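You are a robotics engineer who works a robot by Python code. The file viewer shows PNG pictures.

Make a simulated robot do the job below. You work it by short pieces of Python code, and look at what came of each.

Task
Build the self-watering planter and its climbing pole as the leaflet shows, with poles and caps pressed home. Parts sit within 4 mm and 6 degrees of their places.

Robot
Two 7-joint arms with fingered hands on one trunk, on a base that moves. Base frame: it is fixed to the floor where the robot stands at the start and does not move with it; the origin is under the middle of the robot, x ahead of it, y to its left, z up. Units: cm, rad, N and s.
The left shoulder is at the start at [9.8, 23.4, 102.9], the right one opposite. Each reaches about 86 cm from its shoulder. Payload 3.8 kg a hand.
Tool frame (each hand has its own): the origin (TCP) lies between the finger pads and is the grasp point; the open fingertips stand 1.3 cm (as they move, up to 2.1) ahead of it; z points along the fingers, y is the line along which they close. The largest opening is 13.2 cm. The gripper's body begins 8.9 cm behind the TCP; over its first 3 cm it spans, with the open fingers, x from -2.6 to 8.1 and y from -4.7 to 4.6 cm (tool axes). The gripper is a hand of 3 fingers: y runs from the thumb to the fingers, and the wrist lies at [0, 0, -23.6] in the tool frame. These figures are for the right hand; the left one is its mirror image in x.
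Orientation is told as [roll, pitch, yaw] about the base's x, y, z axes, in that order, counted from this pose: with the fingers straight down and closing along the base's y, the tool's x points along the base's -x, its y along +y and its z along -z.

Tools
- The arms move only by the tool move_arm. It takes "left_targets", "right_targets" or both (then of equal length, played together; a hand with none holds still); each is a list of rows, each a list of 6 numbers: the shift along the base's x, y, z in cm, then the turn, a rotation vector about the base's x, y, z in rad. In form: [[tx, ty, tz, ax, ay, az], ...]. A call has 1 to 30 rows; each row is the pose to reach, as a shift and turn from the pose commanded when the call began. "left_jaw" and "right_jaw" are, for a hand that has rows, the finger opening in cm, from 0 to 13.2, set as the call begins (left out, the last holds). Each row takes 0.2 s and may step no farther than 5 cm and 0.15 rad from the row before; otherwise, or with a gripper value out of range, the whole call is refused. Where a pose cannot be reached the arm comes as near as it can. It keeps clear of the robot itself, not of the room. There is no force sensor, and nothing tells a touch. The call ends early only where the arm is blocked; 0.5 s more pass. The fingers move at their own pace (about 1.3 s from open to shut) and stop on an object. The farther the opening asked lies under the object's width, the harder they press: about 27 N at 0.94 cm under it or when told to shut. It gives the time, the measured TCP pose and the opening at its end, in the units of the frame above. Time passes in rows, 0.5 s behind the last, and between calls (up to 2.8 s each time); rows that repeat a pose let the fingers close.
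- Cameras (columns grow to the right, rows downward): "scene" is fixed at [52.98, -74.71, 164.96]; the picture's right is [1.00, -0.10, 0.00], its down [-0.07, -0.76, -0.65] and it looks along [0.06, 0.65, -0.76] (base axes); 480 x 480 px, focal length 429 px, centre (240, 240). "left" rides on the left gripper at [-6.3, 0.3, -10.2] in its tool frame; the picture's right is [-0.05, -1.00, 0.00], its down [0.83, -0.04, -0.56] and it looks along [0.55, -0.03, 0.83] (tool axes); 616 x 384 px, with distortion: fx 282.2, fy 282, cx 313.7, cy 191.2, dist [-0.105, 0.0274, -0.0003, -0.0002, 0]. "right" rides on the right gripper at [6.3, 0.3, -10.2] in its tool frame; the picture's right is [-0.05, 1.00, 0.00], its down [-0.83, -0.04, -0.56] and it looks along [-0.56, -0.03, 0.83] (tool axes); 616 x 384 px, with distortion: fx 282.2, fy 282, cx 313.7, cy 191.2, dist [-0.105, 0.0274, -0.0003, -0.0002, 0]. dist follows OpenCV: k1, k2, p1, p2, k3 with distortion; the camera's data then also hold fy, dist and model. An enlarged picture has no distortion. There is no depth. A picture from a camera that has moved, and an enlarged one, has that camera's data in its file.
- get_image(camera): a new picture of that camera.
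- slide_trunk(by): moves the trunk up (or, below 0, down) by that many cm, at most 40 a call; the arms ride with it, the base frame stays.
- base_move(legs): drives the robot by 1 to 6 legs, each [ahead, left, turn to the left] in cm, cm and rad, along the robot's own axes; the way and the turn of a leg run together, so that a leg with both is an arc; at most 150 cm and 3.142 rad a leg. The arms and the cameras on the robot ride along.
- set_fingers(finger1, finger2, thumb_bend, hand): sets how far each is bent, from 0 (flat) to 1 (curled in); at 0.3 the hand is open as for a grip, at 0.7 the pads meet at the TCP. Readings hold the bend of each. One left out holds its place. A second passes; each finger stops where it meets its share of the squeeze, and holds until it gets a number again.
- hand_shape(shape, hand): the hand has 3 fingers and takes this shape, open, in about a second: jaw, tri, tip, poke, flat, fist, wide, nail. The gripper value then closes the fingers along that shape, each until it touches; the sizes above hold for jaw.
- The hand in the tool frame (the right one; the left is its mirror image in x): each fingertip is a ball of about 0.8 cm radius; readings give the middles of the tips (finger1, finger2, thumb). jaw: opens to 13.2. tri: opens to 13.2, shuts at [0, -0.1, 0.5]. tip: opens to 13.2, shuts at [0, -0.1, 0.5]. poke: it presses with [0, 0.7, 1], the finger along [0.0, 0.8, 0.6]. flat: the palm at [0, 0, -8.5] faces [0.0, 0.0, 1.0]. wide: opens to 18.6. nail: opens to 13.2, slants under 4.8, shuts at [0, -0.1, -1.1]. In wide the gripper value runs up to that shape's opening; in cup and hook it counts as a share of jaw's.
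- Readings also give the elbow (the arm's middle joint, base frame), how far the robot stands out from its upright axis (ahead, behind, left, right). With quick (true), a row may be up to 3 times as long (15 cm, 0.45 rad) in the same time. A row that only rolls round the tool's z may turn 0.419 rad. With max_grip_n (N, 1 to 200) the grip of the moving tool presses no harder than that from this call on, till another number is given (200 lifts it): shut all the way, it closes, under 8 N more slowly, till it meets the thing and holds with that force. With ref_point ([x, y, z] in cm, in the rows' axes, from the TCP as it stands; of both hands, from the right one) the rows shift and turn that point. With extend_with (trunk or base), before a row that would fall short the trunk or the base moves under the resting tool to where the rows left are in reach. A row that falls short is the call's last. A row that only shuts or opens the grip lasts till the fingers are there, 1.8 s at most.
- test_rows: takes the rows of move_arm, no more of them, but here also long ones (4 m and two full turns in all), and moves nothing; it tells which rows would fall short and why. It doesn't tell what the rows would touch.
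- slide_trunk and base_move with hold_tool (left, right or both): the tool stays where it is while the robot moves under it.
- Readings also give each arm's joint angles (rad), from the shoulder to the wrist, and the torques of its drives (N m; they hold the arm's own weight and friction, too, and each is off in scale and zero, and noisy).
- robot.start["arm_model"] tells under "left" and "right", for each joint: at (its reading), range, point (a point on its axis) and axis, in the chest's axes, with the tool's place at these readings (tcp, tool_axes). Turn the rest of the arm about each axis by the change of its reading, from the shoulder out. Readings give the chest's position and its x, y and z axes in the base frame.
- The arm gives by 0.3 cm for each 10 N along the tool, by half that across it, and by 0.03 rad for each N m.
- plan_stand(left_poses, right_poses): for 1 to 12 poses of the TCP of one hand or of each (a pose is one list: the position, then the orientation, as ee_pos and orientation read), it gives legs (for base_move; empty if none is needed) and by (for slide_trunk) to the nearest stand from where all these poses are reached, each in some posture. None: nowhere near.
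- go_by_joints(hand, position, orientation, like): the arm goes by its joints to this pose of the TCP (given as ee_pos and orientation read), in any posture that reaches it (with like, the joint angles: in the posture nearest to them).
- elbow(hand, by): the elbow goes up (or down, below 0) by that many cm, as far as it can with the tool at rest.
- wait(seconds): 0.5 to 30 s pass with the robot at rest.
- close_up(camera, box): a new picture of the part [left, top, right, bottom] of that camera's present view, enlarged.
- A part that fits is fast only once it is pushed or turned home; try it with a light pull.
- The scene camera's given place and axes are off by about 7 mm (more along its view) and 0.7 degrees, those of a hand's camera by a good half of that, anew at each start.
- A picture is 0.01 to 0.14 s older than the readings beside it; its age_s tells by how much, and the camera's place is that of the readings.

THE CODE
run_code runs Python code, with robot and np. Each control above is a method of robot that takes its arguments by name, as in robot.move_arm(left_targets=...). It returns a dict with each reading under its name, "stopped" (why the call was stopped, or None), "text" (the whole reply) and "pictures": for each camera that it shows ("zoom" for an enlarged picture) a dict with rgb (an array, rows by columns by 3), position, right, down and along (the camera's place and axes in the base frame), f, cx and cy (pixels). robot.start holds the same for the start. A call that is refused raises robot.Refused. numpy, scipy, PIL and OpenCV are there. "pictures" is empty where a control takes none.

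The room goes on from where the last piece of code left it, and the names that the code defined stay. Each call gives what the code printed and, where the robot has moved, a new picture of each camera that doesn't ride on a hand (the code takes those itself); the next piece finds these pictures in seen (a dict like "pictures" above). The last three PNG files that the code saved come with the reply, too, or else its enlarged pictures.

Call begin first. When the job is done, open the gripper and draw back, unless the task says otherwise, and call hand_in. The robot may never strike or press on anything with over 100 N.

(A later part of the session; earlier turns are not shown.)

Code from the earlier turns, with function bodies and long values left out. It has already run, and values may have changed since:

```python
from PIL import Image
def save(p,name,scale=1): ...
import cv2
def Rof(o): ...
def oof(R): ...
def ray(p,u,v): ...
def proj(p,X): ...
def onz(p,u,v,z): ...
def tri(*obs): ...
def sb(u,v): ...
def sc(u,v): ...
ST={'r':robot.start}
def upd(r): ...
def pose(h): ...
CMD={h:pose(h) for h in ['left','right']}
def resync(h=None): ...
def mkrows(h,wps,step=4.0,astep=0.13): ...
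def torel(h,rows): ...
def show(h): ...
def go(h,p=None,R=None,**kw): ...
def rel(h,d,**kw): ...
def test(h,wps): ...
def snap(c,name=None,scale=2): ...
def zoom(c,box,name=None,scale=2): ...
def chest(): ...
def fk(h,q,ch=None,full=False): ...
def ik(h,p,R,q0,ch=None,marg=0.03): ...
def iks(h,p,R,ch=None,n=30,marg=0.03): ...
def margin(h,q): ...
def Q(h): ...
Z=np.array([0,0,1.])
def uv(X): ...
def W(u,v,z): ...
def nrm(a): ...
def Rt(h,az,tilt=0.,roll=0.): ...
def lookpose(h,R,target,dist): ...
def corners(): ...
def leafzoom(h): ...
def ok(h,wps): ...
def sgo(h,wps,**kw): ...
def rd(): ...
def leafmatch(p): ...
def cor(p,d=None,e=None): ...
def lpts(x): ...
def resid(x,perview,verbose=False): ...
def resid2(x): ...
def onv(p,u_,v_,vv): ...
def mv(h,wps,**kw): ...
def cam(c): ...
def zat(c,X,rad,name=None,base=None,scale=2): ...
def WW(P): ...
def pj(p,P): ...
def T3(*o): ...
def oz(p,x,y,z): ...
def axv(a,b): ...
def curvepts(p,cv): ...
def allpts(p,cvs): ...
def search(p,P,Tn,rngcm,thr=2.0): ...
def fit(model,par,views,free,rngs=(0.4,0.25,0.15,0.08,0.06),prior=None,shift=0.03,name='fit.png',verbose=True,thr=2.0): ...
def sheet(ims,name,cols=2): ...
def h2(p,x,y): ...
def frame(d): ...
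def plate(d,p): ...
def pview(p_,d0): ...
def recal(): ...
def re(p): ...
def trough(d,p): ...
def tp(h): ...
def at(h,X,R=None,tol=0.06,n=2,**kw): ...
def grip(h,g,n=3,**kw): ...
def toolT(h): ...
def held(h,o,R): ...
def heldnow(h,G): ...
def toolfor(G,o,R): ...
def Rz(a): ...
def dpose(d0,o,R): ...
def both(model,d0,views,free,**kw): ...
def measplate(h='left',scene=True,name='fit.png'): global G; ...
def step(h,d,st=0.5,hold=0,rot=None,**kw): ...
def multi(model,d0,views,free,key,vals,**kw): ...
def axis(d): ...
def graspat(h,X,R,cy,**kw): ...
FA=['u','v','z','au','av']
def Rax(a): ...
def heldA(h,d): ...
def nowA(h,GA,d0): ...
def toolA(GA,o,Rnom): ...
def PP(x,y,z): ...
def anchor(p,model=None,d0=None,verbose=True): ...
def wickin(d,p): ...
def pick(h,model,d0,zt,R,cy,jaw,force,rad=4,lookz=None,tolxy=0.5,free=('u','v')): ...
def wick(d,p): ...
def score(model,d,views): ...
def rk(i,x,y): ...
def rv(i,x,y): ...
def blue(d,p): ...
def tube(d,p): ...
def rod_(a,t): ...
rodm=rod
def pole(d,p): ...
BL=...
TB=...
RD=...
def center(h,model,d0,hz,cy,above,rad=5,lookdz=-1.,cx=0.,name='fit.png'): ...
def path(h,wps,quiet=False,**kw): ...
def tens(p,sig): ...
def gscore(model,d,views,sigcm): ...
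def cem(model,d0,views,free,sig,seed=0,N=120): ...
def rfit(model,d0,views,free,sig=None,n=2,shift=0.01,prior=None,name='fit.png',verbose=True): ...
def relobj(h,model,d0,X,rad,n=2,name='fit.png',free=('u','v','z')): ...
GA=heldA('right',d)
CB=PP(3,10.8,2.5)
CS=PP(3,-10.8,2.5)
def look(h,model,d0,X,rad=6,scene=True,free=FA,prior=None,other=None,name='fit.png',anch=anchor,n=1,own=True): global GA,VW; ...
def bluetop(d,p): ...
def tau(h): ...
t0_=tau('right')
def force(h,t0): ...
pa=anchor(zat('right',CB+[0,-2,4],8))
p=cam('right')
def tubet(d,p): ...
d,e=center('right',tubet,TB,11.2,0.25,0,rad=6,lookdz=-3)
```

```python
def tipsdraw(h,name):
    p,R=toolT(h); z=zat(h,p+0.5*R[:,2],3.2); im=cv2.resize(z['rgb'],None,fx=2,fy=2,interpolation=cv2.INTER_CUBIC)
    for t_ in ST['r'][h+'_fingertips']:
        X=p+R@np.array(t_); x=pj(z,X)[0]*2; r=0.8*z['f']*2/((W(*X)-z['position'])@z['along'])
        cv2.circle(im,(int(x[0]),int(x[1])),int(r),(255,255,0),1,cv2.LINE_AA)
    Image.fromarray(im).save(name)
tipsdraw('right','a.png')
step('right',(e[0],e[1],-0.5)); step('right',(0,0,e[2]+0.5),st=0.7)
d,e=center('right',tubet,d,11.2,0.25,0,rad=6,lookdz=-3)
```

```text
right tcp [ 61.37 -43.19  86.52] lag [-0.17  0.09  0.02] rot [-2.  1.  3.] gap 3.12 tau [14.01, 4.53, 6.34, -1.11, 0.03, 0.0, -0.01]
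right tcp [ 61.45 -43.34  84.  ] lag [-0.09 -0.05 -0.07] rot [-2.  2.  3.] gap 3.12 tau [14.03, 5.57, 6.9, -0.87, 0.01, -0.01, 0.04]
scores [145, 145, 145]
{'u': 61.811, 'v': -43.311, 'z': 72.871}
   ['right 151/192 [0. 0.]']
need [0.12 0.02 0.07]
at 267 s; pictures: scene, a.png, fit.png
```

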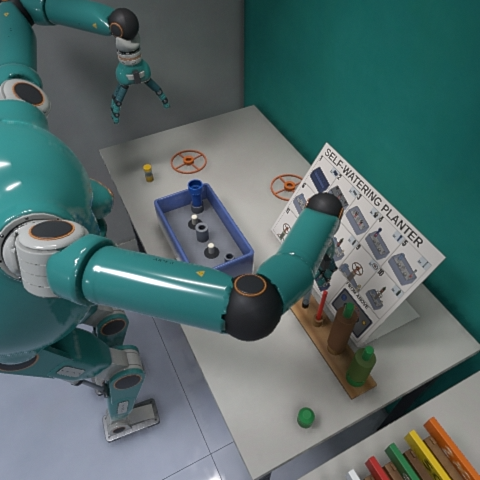

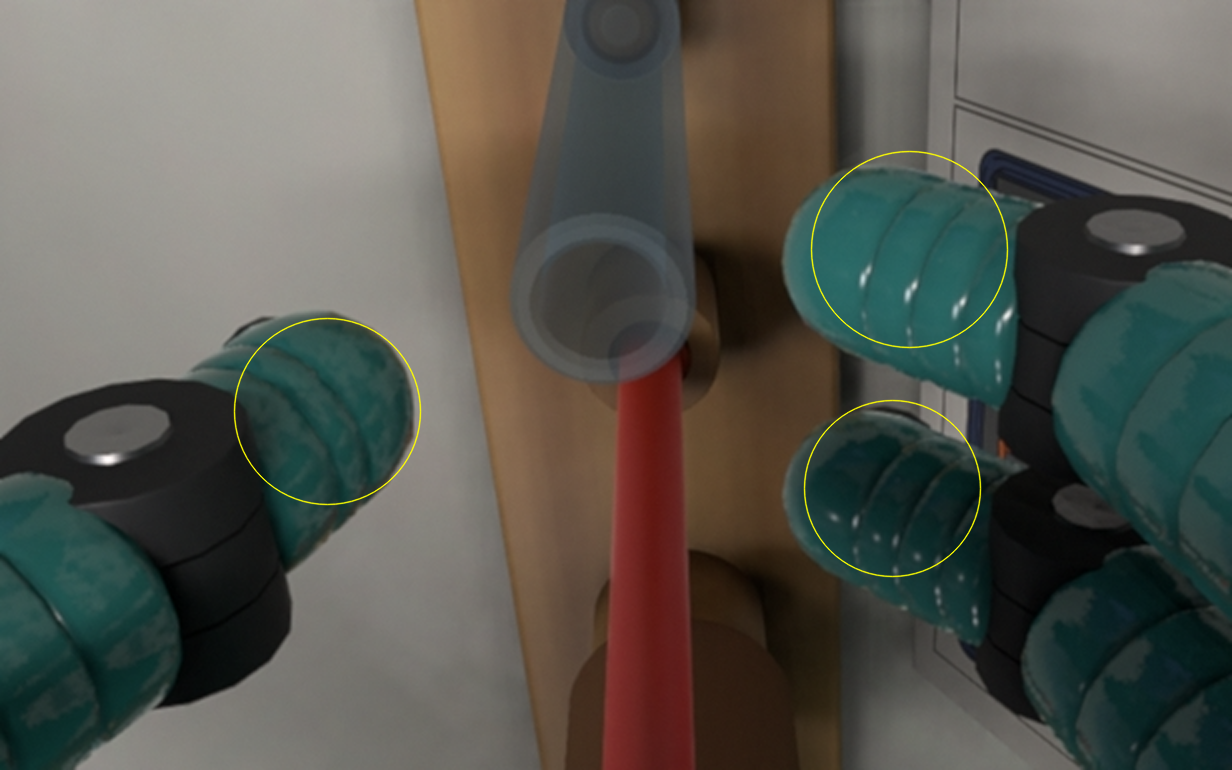

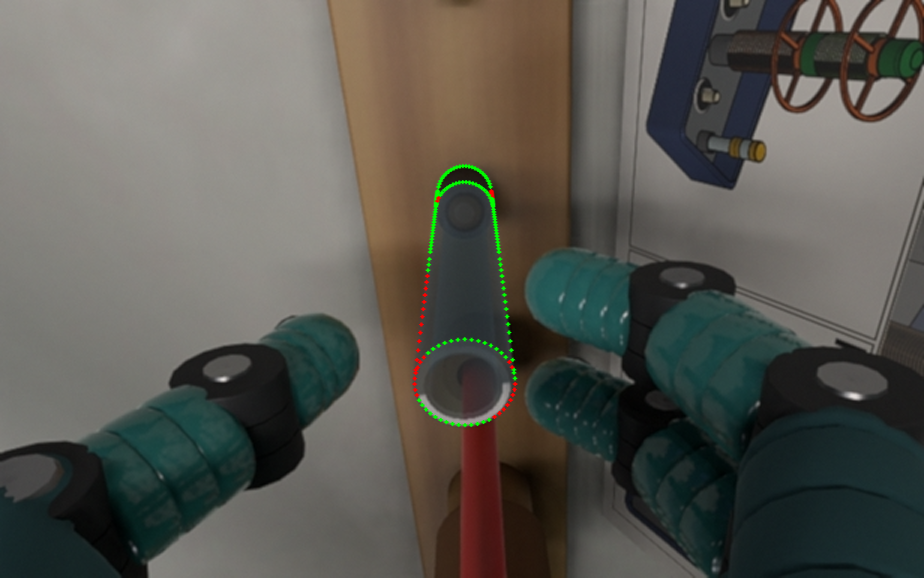

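```python
step('right',(0.08,0,0))
grip('right',0,n=6,max_grip_n=4); grip('right',0,n=3,max_grip_n=10)
t0_=tau('right')
step('right',(0,0,1),st=0.4); print(force('right',t0_)); step('right',(0,0,3),st=0.7); print(force('right',t0_))
pa=zat('right',tp('right')+[0,0,-4],6); ps=zat('scene',(61.9,-43.3,82),8)
d=rfit(tubet,dict(d,z=d['z']+4,au=0,av=0),[pa],FA,n=3,shift=0,sig=dict(au=.03)); GA=heldA('right',d); print(GA); save(ps,'a.png')
```

```text
right tcp [ 61.55 -43.27  83.97] lag [-0.07  0.02 -0.1 ] rot [-2.  1.  3.] gap 3.12 tau [13.56, 5.15, 6.85, -0.53, 0.01, 0.03, 0.06]
gap 0.49 tips [[1.17, 1.19, 0.65], [-1.2, 1.29, 0.62], [0.05, -1.31, 0.47]] tcp [ 61.54 -43.28  83.99] 
gap 0.59 tips [[1.18, 1.12, 0.43], [-1.23, 1.2, 0.64], [0.03, -1.2, 0.39]] tcp [ 61.54 -43.28  83.96] 
right tcp [ 61.69 -43.21  85.08] lag [0.07 0.07 0.01] rot [-2.  1.  3.] gap 0.57 tau [13.97, 5.1, 6.91, -0.94, 0.02, 0.0, 0.0]
[-0.6 -0.1  0.2]
right tcp [ 61.63 -43.32  88.13] lag [ 0.01 -0.04  0.06] rot [-2.  1.  3.] gap 0.57 tau [13.65, 4.66, 6.85, -1.01, 0.09, 0.05, 0.0]
[-0.3 -0.3  0.7]
scores [150, 150, 150, 94]
{'u': 61.78, 'v': -43.568, 'z': 77.139, 'au': 0.013, 'av': 0.003}
   ['right 156/192 [0. 0.]']
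(array([-0.23,  0.16, 10.99]), array([ 0.  ,  0.01, -1.  ]))
at 275 s; pictures: scene, fit.png, a.png
```

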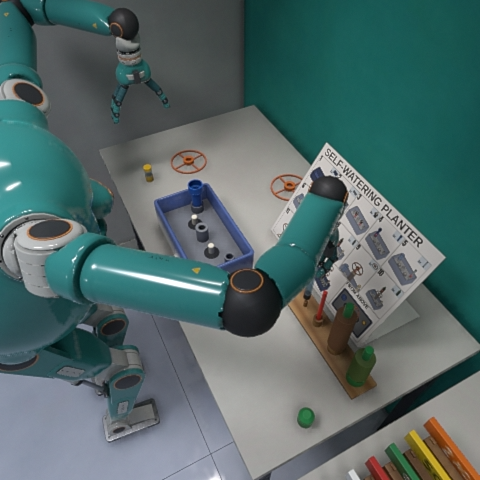

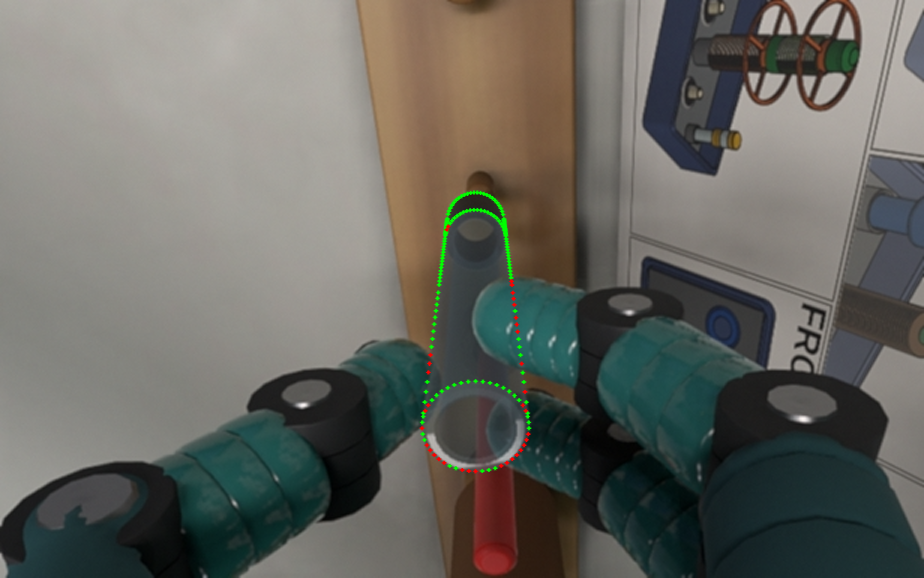

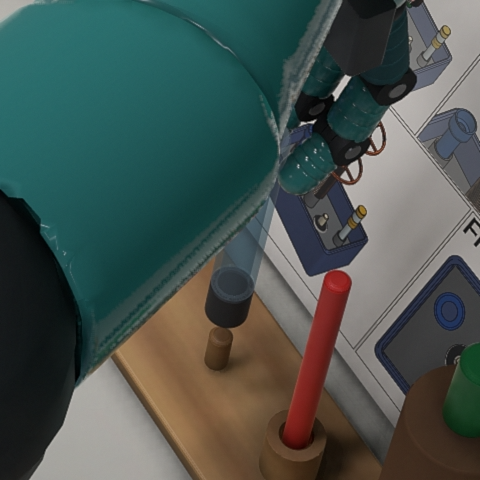

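```python
step('right',(0,0,8),st=2.5)
X,R=toolA(GA,CS+[0,0,6.2],Rt('right',np.pi/2)); at('right',X,R,n=0,step=3)
X,R=toolA(GA,CS+[0,0,1.2],Rt('right',np.pi/2)); at('right',X,R,n=0,step=1.5)
d=look('right',tubet,TB,CS+[0,0,4],rad=7,scene=True,n=2); e=axis(d)[0]-CS; print(e)
```

```text
right tcp [ 61.59 -43.23  96.11] lag [-0.03  0.05  0.04] rot [-2.  1.  3.] gap 0.52 tau [13.76, 3.71, 6.33, -1.43, 0.01, 0.07, 0.01]
right at [ 49.1  -24.94  96.13] rot err [2. 4. 2.] gap 0.52 elbow [ 41.31 -53.85 120.52] q [ 2.06  1.08 -1.36  2.04 -1.32  1.51 -1.74]
right at [ 49.02 -24.82  90.99] rot err [-1. -3.  3.] gap 0.56 elbow [ 42.07 -53.63 117.95] q [ 1.97  1.05 -1.4   2.07 -1.45  1.44 -1.7 ]
anchor right [-0.22  0.03  0.  ] inl 151 / 185
anchor scene [-0.01  0.03  0.02] inl 77 / 139
scores [172, 171, 97]
{'u': 49.213, 'v': -24.905, 'z': 80.01, 'au': 0.004, 'av': -0.004}
   ['right 147/192 [-0.01 -0.  ]', 'scene 54/192 [ 0.01 -0.  ]']
[-0.07  0.18  1.09]
at 281 s; pictures: scene, fit.png
```

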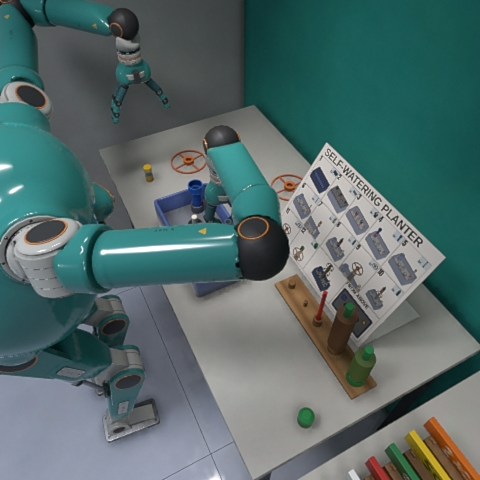

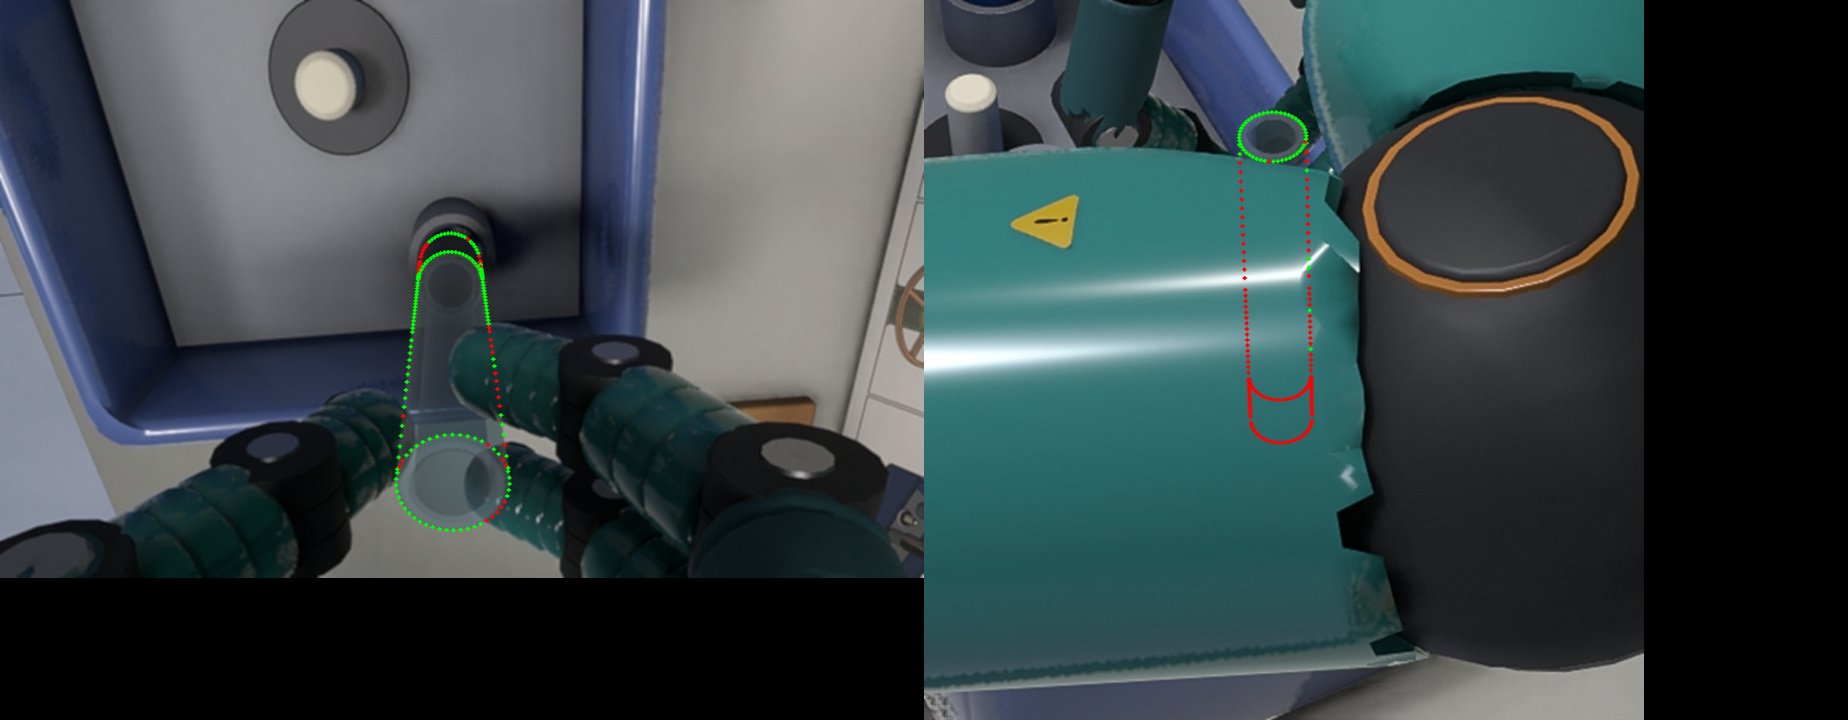

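```python
step('right',(-e[0],-e[1],-e[2]+0.3))
d=look('right',tubet,TB,CS+[0,0,4],rad=7,scene=True,n=1); e=axis(d)[0]-CS; print(e)
z=zat('right',CS,2.5,'a.png')
```

```text
right tcp [ 48.87 -24.91  90.29] lag [-0.18  0.13 -0.03] rot [-1. -3.  3.] gap 0.56 tau [13.28, 3.15, 6.86, -1.02, -0.03, 0.07, 0.03]
anchor right [-0.15  0.09 -0.02] inl 149 / 187
anchor scene [-0.01  0.03  0.02] inl 91 / 170
scores [166, 77]
{'u': 49.251, 'v': -25.048, 'z': 79.215, 'au': 0.003, 'av': -0.003}
   ['right 150/192 [-0.01 -0.  ]', 'scene 40/192 [0.01 0.  ]']
[-0.03  0.03  0.3 ]
at 283 s; pictures: scene, fit.png, a.png
```

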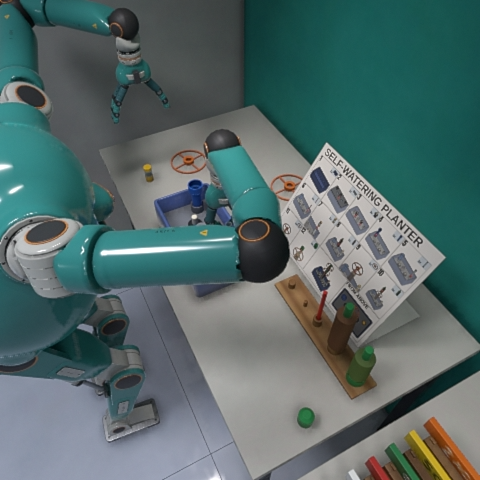

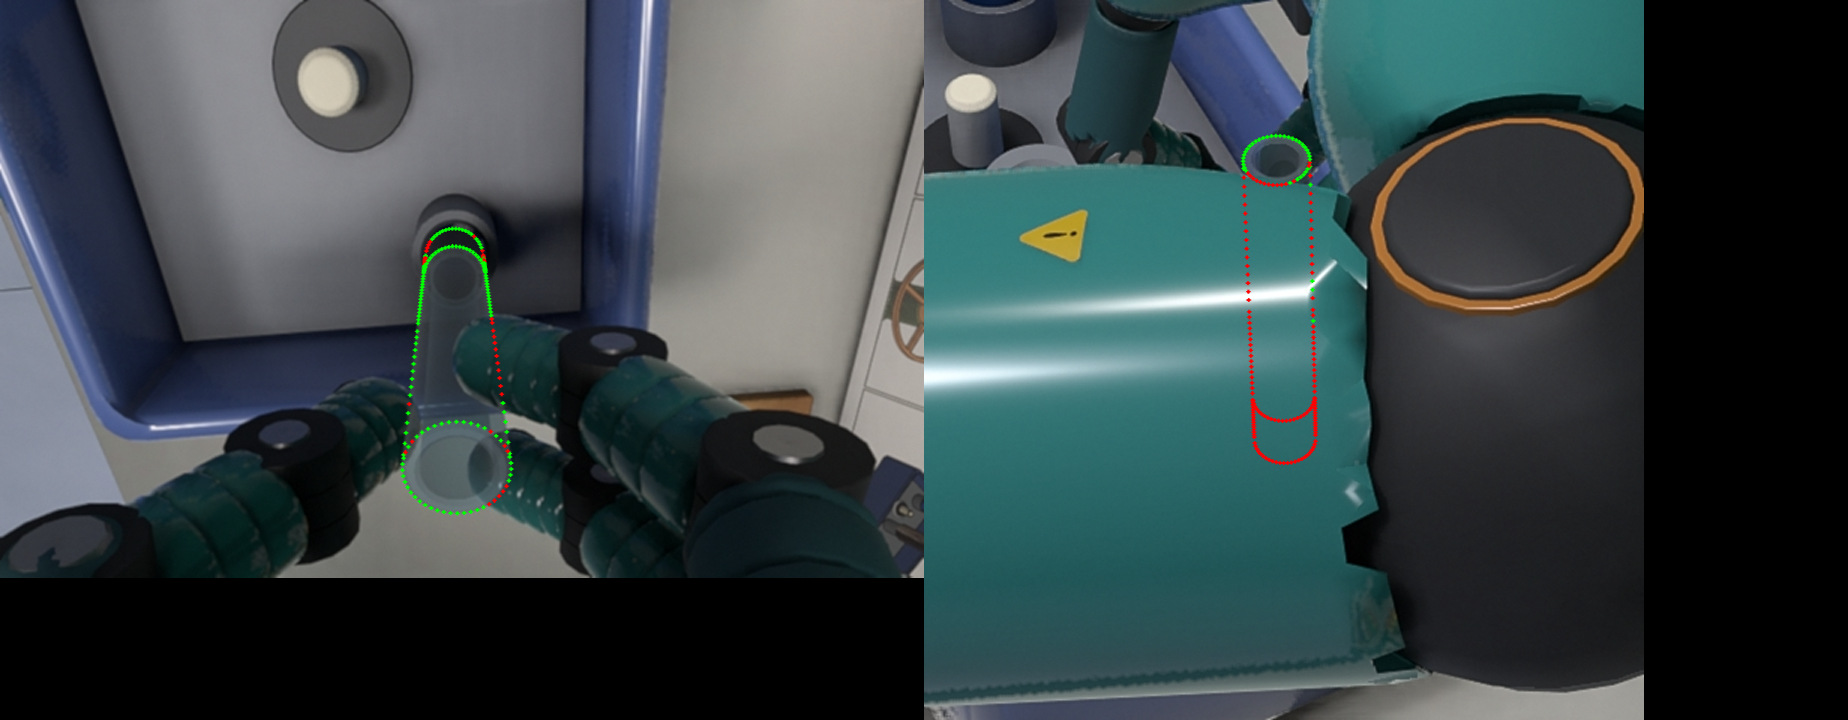

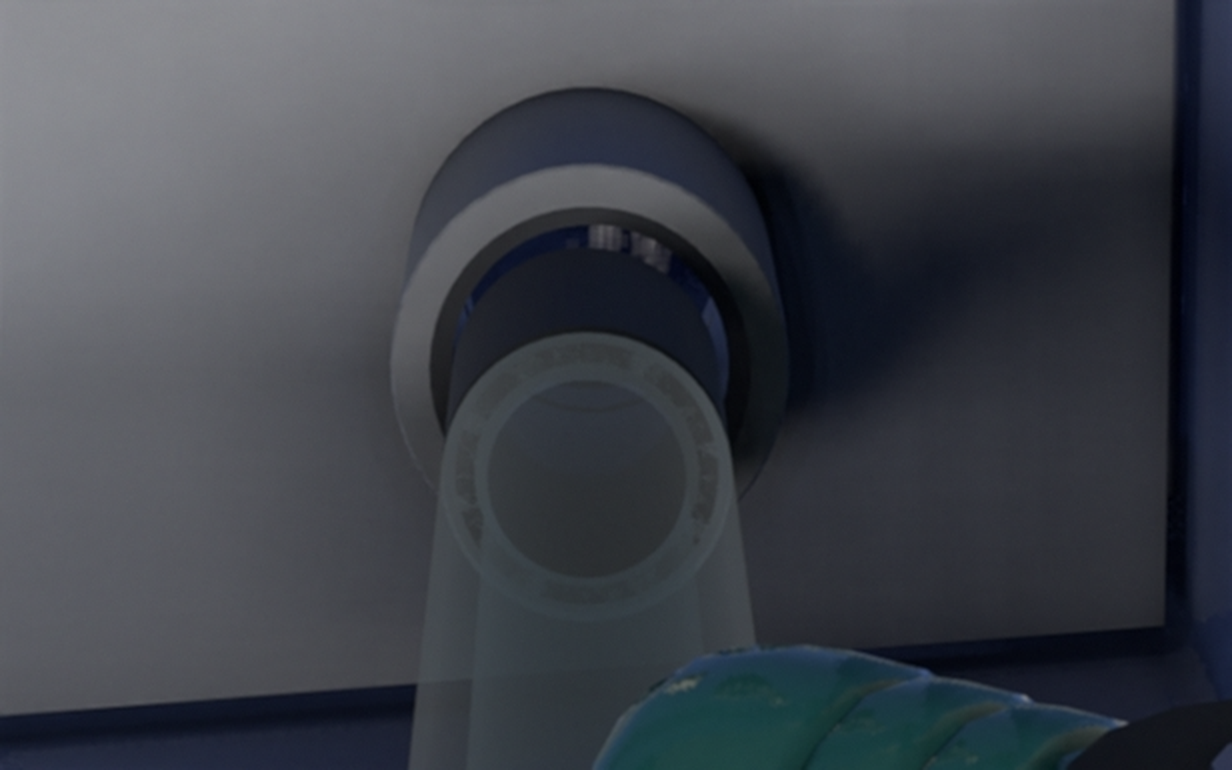

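```python
def down(h,steps,lim=4,st=0.3):
    t0=tau(h); tot=0
    for s in steps:
        r=go(h,CMD[h][0]-s*Z,step=st,quiet=True); tot+=s; F=force(h,t0); print('down %.2f'%tot,'tcp',tp(h),'F',F,'gap',r[h+'_finger_gap'])
        if F[2]>lim or r['stopped']: return tot,t0
    return None,t0
down('right',[0.5,0.4,0.6,1.5,1.5,1.2,0.3,0.2,0.2,0.2])
def tubeu(d,p): return tubet(d,p)[4:]
d=look('right',tubeu,TB,CS+[0,0,4],rad=7,scene=False,n=1,free=['u','v','z']); print(axis(d)[0])
```

```text
down 0.50 tcp [ 48.95 -25.01  89.67] F [ 0.1 -0.1 -0.2] gap 0.56
down 0.90 tcp [ 48.9  -25.    89.36] F [0.4 0.2 0.4] gap 0.56
down 1.50 tcp [ 48.82 -25.04  88.82] F [ 0.4 -0.   0.7] gap 0.56
down 3.00 tcp [ 48.93 -24.89  87.25] F [ 0.5  0.2 -0.6] gap 0.56
down 4.50 tcp [ 48.94 -24.95  85.73] F [ 0.5  0.2 -0.5] gap 0.68
down 5.70 tcp [ 48.85 -25.15  84.49] F [ 0.5  0.5 -0.7] gap 0.67
down 6.00 tcp [ 48.92 -25.03  84.18] F [ 0.5  0.4 -0.3] gap 0.67
down 6.20 tcp [ 48.98 -24.94  84.1 ] F [0.7 0.1 0.4] gap 0.67
down 6.40 tcp [ 49.   -24.93  83.93] F [0.4 0.1 4.5] gap 0.65
anchor right [-0.1   0.02 -0.03] inl 90 / 187
scores [55, 55]
{'u': 49.299, 'v': -25.037, 'z': 73.049}
   ['right 54/80 [-0. -0.]']
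[ 49.3  -25.04  73.05]
at 297 s; pictures: scene, fit.png
```

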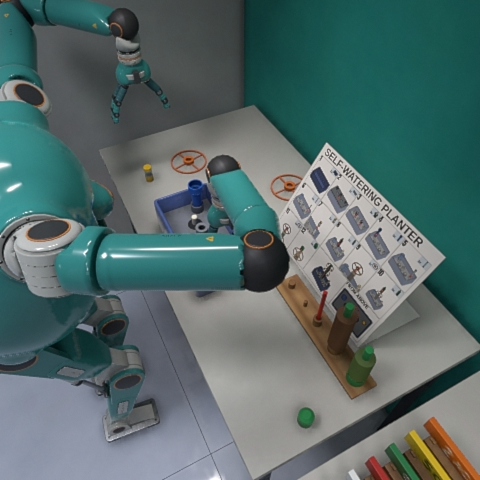

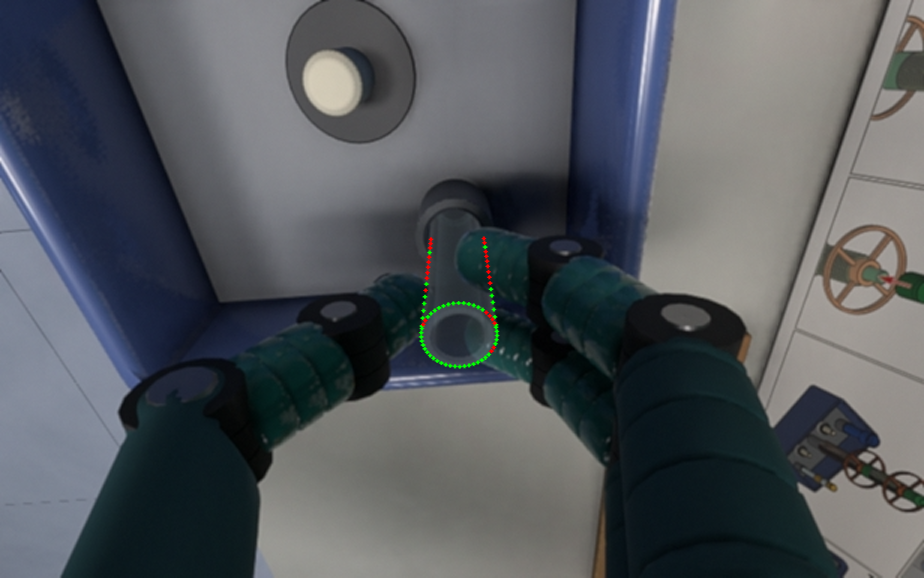

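```python
step('right',(0,0,0.12)); grip('right',3.2,n=4)
step('right',(0,0,4),st=1.5)
pa=anchor(zat('right',CS+[0,0,4],7)); TBF=rfit(tubeu,d,[pa],['u','v','z'],n=1,name=None); zat('right',CS+[0,0,6.1],2,'a.png')
step('right',(0,0,6),st=2)
at('right',(RD['u'],RD['v'],95),Rt('right',np.pi/2),n=0,jaw=2.5)
at('right',(RD['u']-0.3,RD['v'],89),Rt('right',np.pi/2),n=0,step=2)
def rodt(d,p):
    o,a=axis(d); return rodm(d,p)+[('c',o+a*(d['h2']-0.1),a,d['r0']-0.02,'front')]
pa=zat('right',(RD['u'],RD['v'],83),6); d=rfit(rodm,RD,[pa],['u','v'],n=2,shift=0); print(tp('right'))
```

```text
right tcp [ 48.87 -24.85  83.99] lag [-0.18  0.2  -0.05] rot [ 1. -7.  4.] gap 0.65 tau [12.07, 3.46, 4.91, -0.36, 0.01, 0.07, -0.05]
gap 3.01 tips [[1.25, 2.43, 0.58], [-1.21, 2.39, 0.59], [0.08, -2.54, 0.37]] tcp [ 48.77 -24.95  83.98] 
right tcp [ 49.07 -24.79  88.15] lag [0.02 0.25 0.11] rot [-1. -5.  4.] gap 3.01 tau [13.29, 3.09, 6.25, -0.73, 0.02, 0.06, -0.02]
anchor right [-0.08 -0.03 -0.  ] inl 170 / 199
scores [71, 71]
{'u': 49.258, 'v': -24.982, 'z': 73.144}
   ['right 72/80 [ 0. -0.]']
right tcp [ 48.81 -24.87  93.96] lag [-0.24  0.17 -0.08] rot [-1. -5.  4.] gap 3.01 tau [12.84, 2.55, 6.0, -1.63, 0.04, 0.11, 0.02]
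right at [ 62.27 -48.43  94.98] rot err [ 3.  2. -3.] gap 2.43 elbow [ 35.68 -61.87 118.38] q [ 1.87  1.36 -1.38  1.49 -1.37  1.55 -2.59]
right at [ 62.03 -49.23  89.08] rot err [ 3.  2. -3.] gap 2.43 elbow [ 35.19 -62.03 116.17] q [ 1.76  1.35 -1.4   1.51 -1.42  1.43 -2.59]
scores [66, 66, 66]
{'u': 62.103, 'v': -48.925}
   ['right 72/88 [ 0. -0.]']
[ 62.03 -49.23  89.08]
at 308 s; pictures: scene, a.png, fit.png
```

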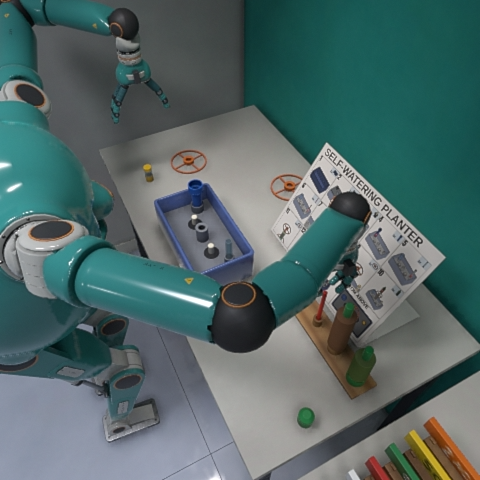

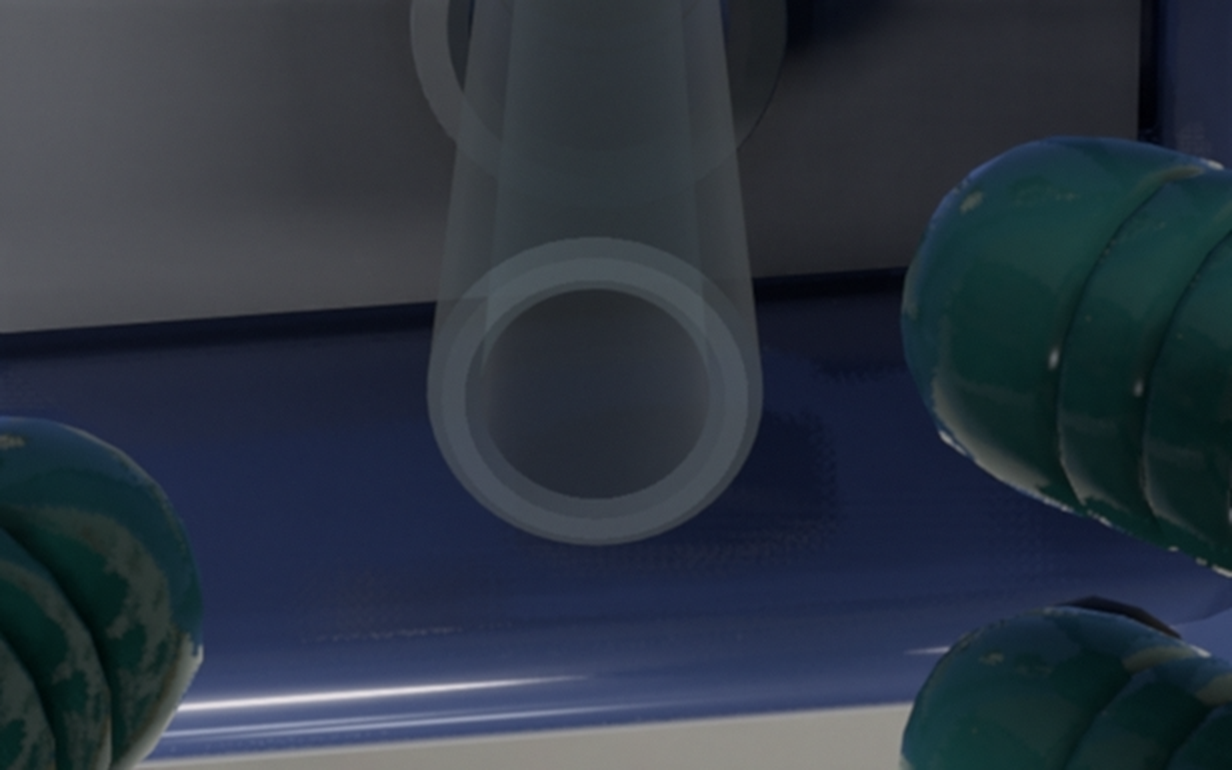

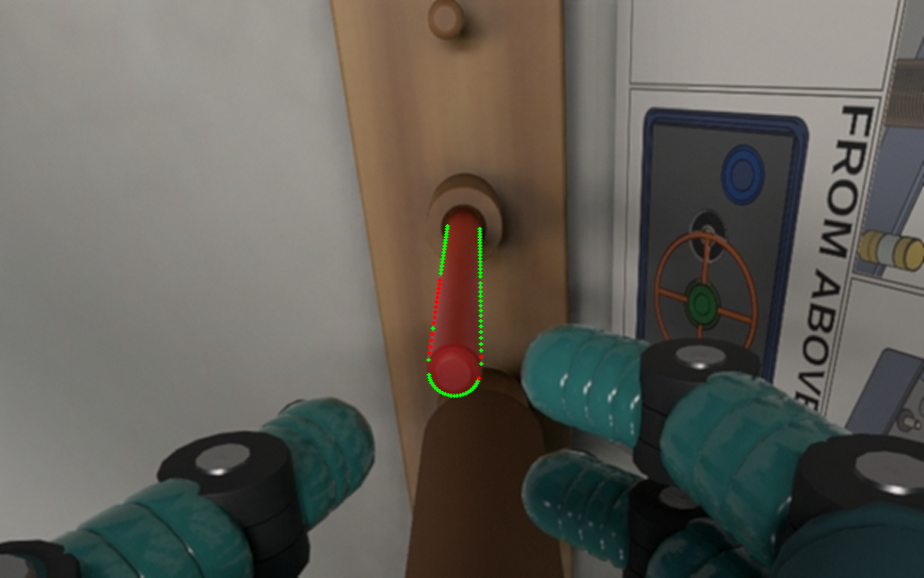

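```python
def need(h,d,hz,cy,above=0):
    p,R=toolT(h); o,a=axis(d); e=o+a*hz+[0,0,above]-cy*R[:,1]-p; print('need',e); return e
e=need('right',d,13.45,0.4)
step('right',(e[0],e[1],-0.5)); step('right',(0,0,e[2]+0.5),st=0.7)
pa=zat('right',(RD['u'],RD['v'],83),6); d=rfit(rodm,d,[pa],['u','v'],n=2,shift=0); e=need('right',d,13.45,0.4)
```

```text
need [-0.33  0.3  -2.83]
right tcp [ 61.69 -48.95  88.63] lag [ 0.11 -0.45  0.13] rot [ 3.  2. -3.] gap 2.43 tau [13.42, 5.06, 6.58, -1.42, -0.06, 0.02, 0.0]
right tcp [ 61.74 -48.82  86.16] lag [ 0.17 -0.33 -0.01] rot [ 3.  2. -3.] gap 2.43 tau [13.91, 5.85, 7.01, -1.4, 0.03, 0.07, 0.02]
scores [60, 60, 55]
{'u': 62.014, 'v': -48.975}
   ['right 64/88 [0. 0.]']
need [-0.14 -0.16  0.09]
at 311 s; pictures: scene, fit.png
```

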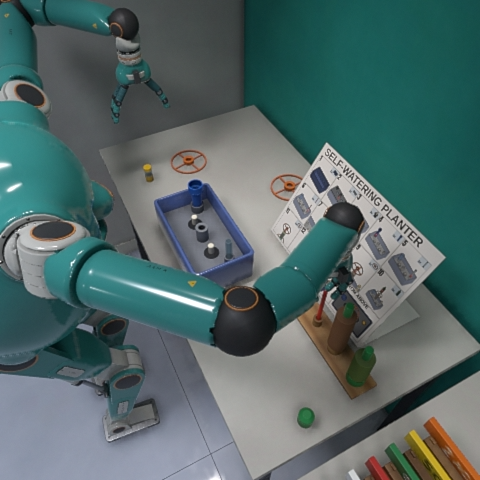

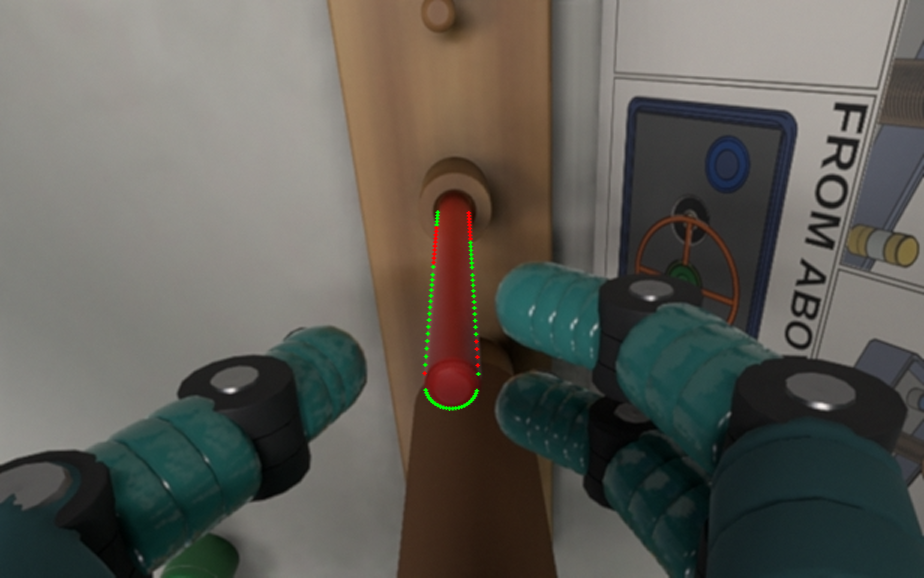

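```python
step('right',(-0.12,-0.15,0))
grip('right',0,n=8,max_grip_n=3)
z1=zat('right',tp('right')+[0,0,-1],3)
step('right',(0,0,1.0),st=0.3); print(ST['r']['right_fingertips'])
z2=zat('right',tp('right')+[0,0,-1],3); z3=zat('scene',(62.2,-48.8,82),7)
sheet([z1,z2,z3],'a.png')
```

```text
right tcp [ 61.59 -49.1   86.28] lag [ 0.13 -0.46  0.11] rot [ 3.  2. -3.] gap 2.43 tau [13.13, 5.03, 6.38, -1.14, 0.03, 0.05, 0.04]
gap 0.0 tips [[1.24, 0.93, 0.62], [-1.28, 0.63, 0.5], [-0.07, -0.91, 0.38]] tcp [ 61.73 -49.09  86.32] 
right tcp [ 61.61 -49.    87.17] lag [ 0.16 -0.35 -0.  ] rot [ 3.  2. -3.] gap 0.0 tau [12.82, 5.5, 6.84, -0.94, 0.08, 0.1, 0.02]
[[1.24, 0.93, 0.62], [-1.28, 0.63, 0.5], [-0.07, -0.91, 0.38]]
at 317 s; pictures: scene, a.png
```

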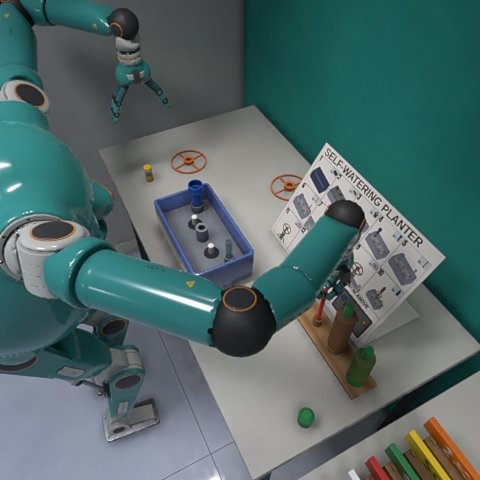

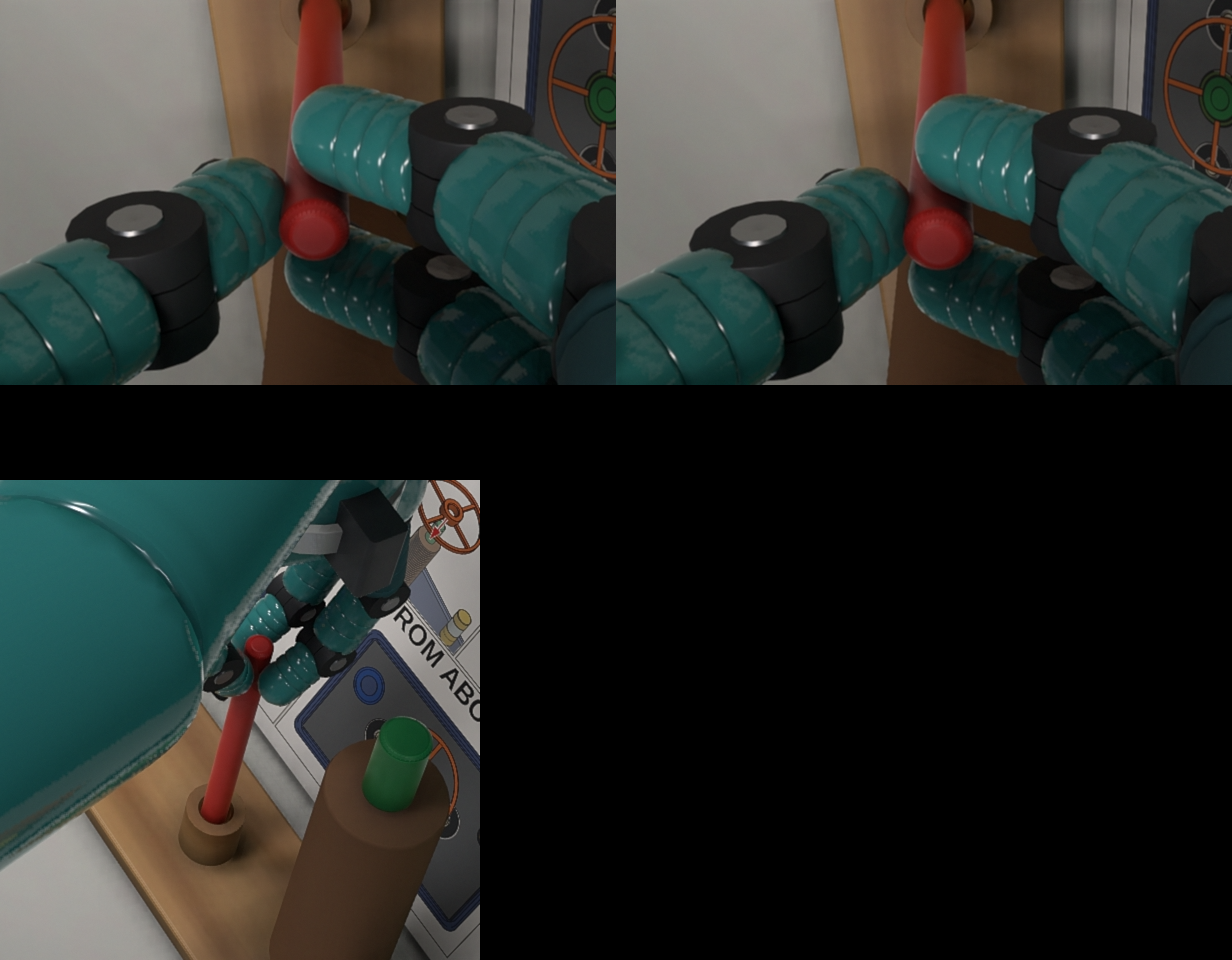

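```python
upd(robot.wait(seconds=4)); print(ST['r']['right_fingertips'],ST['r']['right_bend'])
z1=zat('right',tp('right')+[0,0,-1],3)
a_=cv2.phaseCorrelate(np.float32(z1['rgb'][170:290,250:380,0]),np.float32(z2['rgb'][170:290,250:380,0])); print(a_)
step('right',(0,0,2.5),st=0.4); print(ST['r']['right_fingertips'])
def rodf(d,p):
    o,a=axis(d)
    return [('c',o+a*0.08,a,d['r0']-0.02,'front'),('s',o+a*0.2,o+a*5,d['r0']),('s',o+a*5,o+a*(d['h2']-3),d['r0']),('c',o+a*(d['h2']-0.08),a,d['r0']-0.03,'back')]
pa=zat('right',tp('right')+[0,0,-5],6); ps=zat('scene',(62.2,-48.8,82),8)
d=rfit(rodf,dict(d,z=76.3,au=0,av=0),[pa,ps],FA,n=3,shift=0.1); GA=heldA('right',d); print(GA); save(z1,'a.png',1)
```

```text
[[1.24, 0.93, 0.62], [-1.28, 0.63, 0.5], [-0.07, -0.91, 0.38]] [0.69, 0.71, 0.7]
((0.018414987706137254, -0.37337282260094895), 0.9632274627685546)
right tcp [ 61.49 -49.02  89.74] lag [ 0.04 -0.37  0.07] rot [ 3.  2. -3.] gap 0.0 tau [12.54, 4.78, 6.78, -1.23, 0.09, 0.05, 0.03]
[[1.24, 0.93, 0.62], [-1.28, 0.63, 0.5], [-0.07, -0.91, 0.38]]
scores [82, 70, 67, 66]
{'u': 61.642, 'v': -49.086, 'z': 76.192, 'au': 0.035, 'av': 0.013}
   ['right 27/112 [-0.02 -0.01]', 'scene 108/112 [0.02 0.01]']
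(array([-0.11,  0.18, 13.55]), array([ 0.02,  0.03, -1.  ]))
at 323 s; pictures: scene, fit.png, a.png
```

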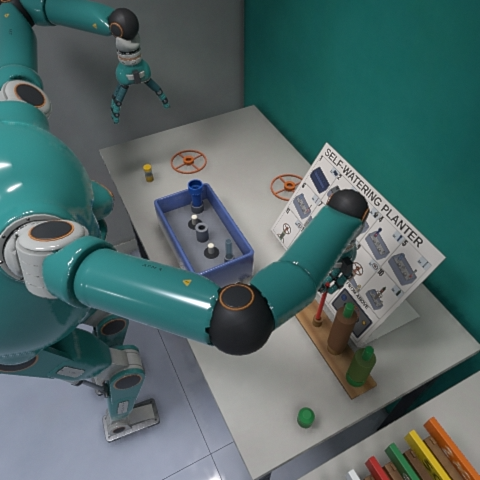

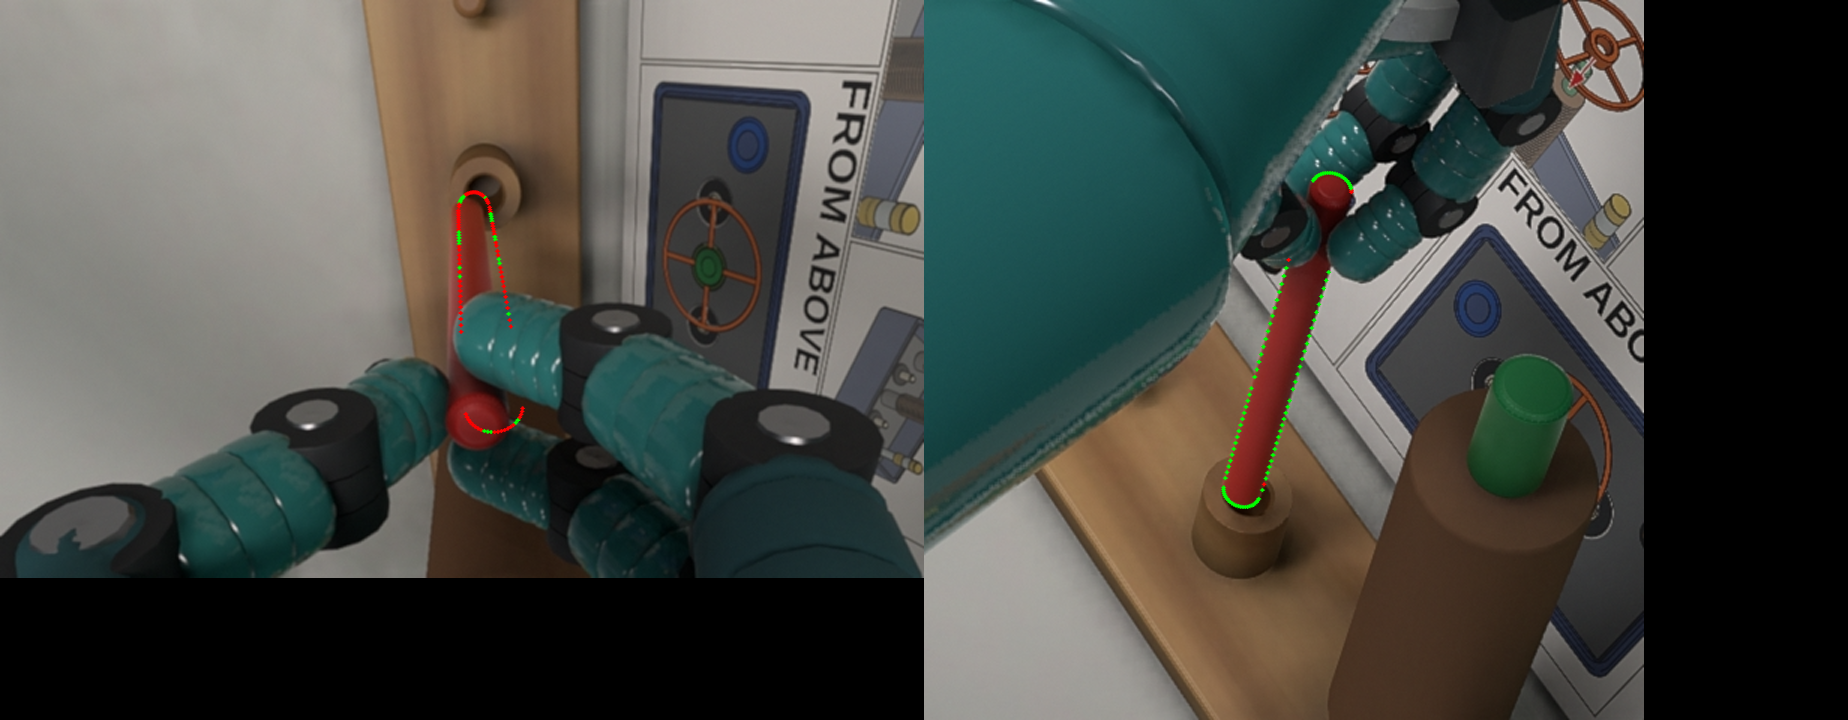

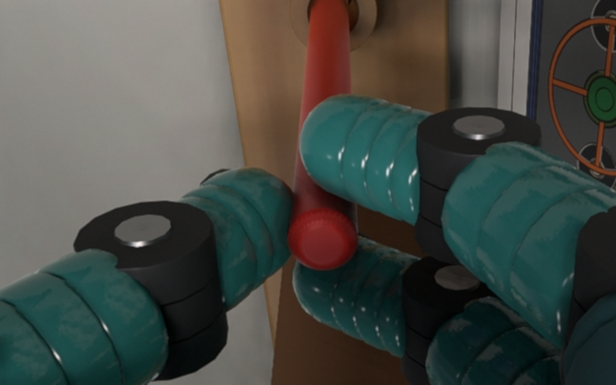

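```python
def shifted(p,e): q=dict(p); q['position']=p['position']+W(*e); return q
off=np.array([0.25,0.18,-0.05])
d=rfit(rodf,dict(d,au=0.025,av=0.005,u=61.8,v=-48.9),[shifted(pa,off),ps],FA,n=3,shift=0.1)
d2=dict(d,u=d['u']-off[0],v=d['v']-off[1],z=d['z']-off[2]); GA=heldA('right',d2); print(GA)
```

```text
scores [44, 43, 43, 43]
{'u': 61.726, 'v': -49.124, 'z': 76.229, 'au': 0.035, 'av': 0.012}
   ['right 75/112 [-0.06 -0.05]', 'scene 110/112 [-0.08  0.03]']
(array([-0.33,  0.01, 13.46]), array([ 0.02,  0.03, -1.  ]))
at 323 s; pictures: fit.png
```

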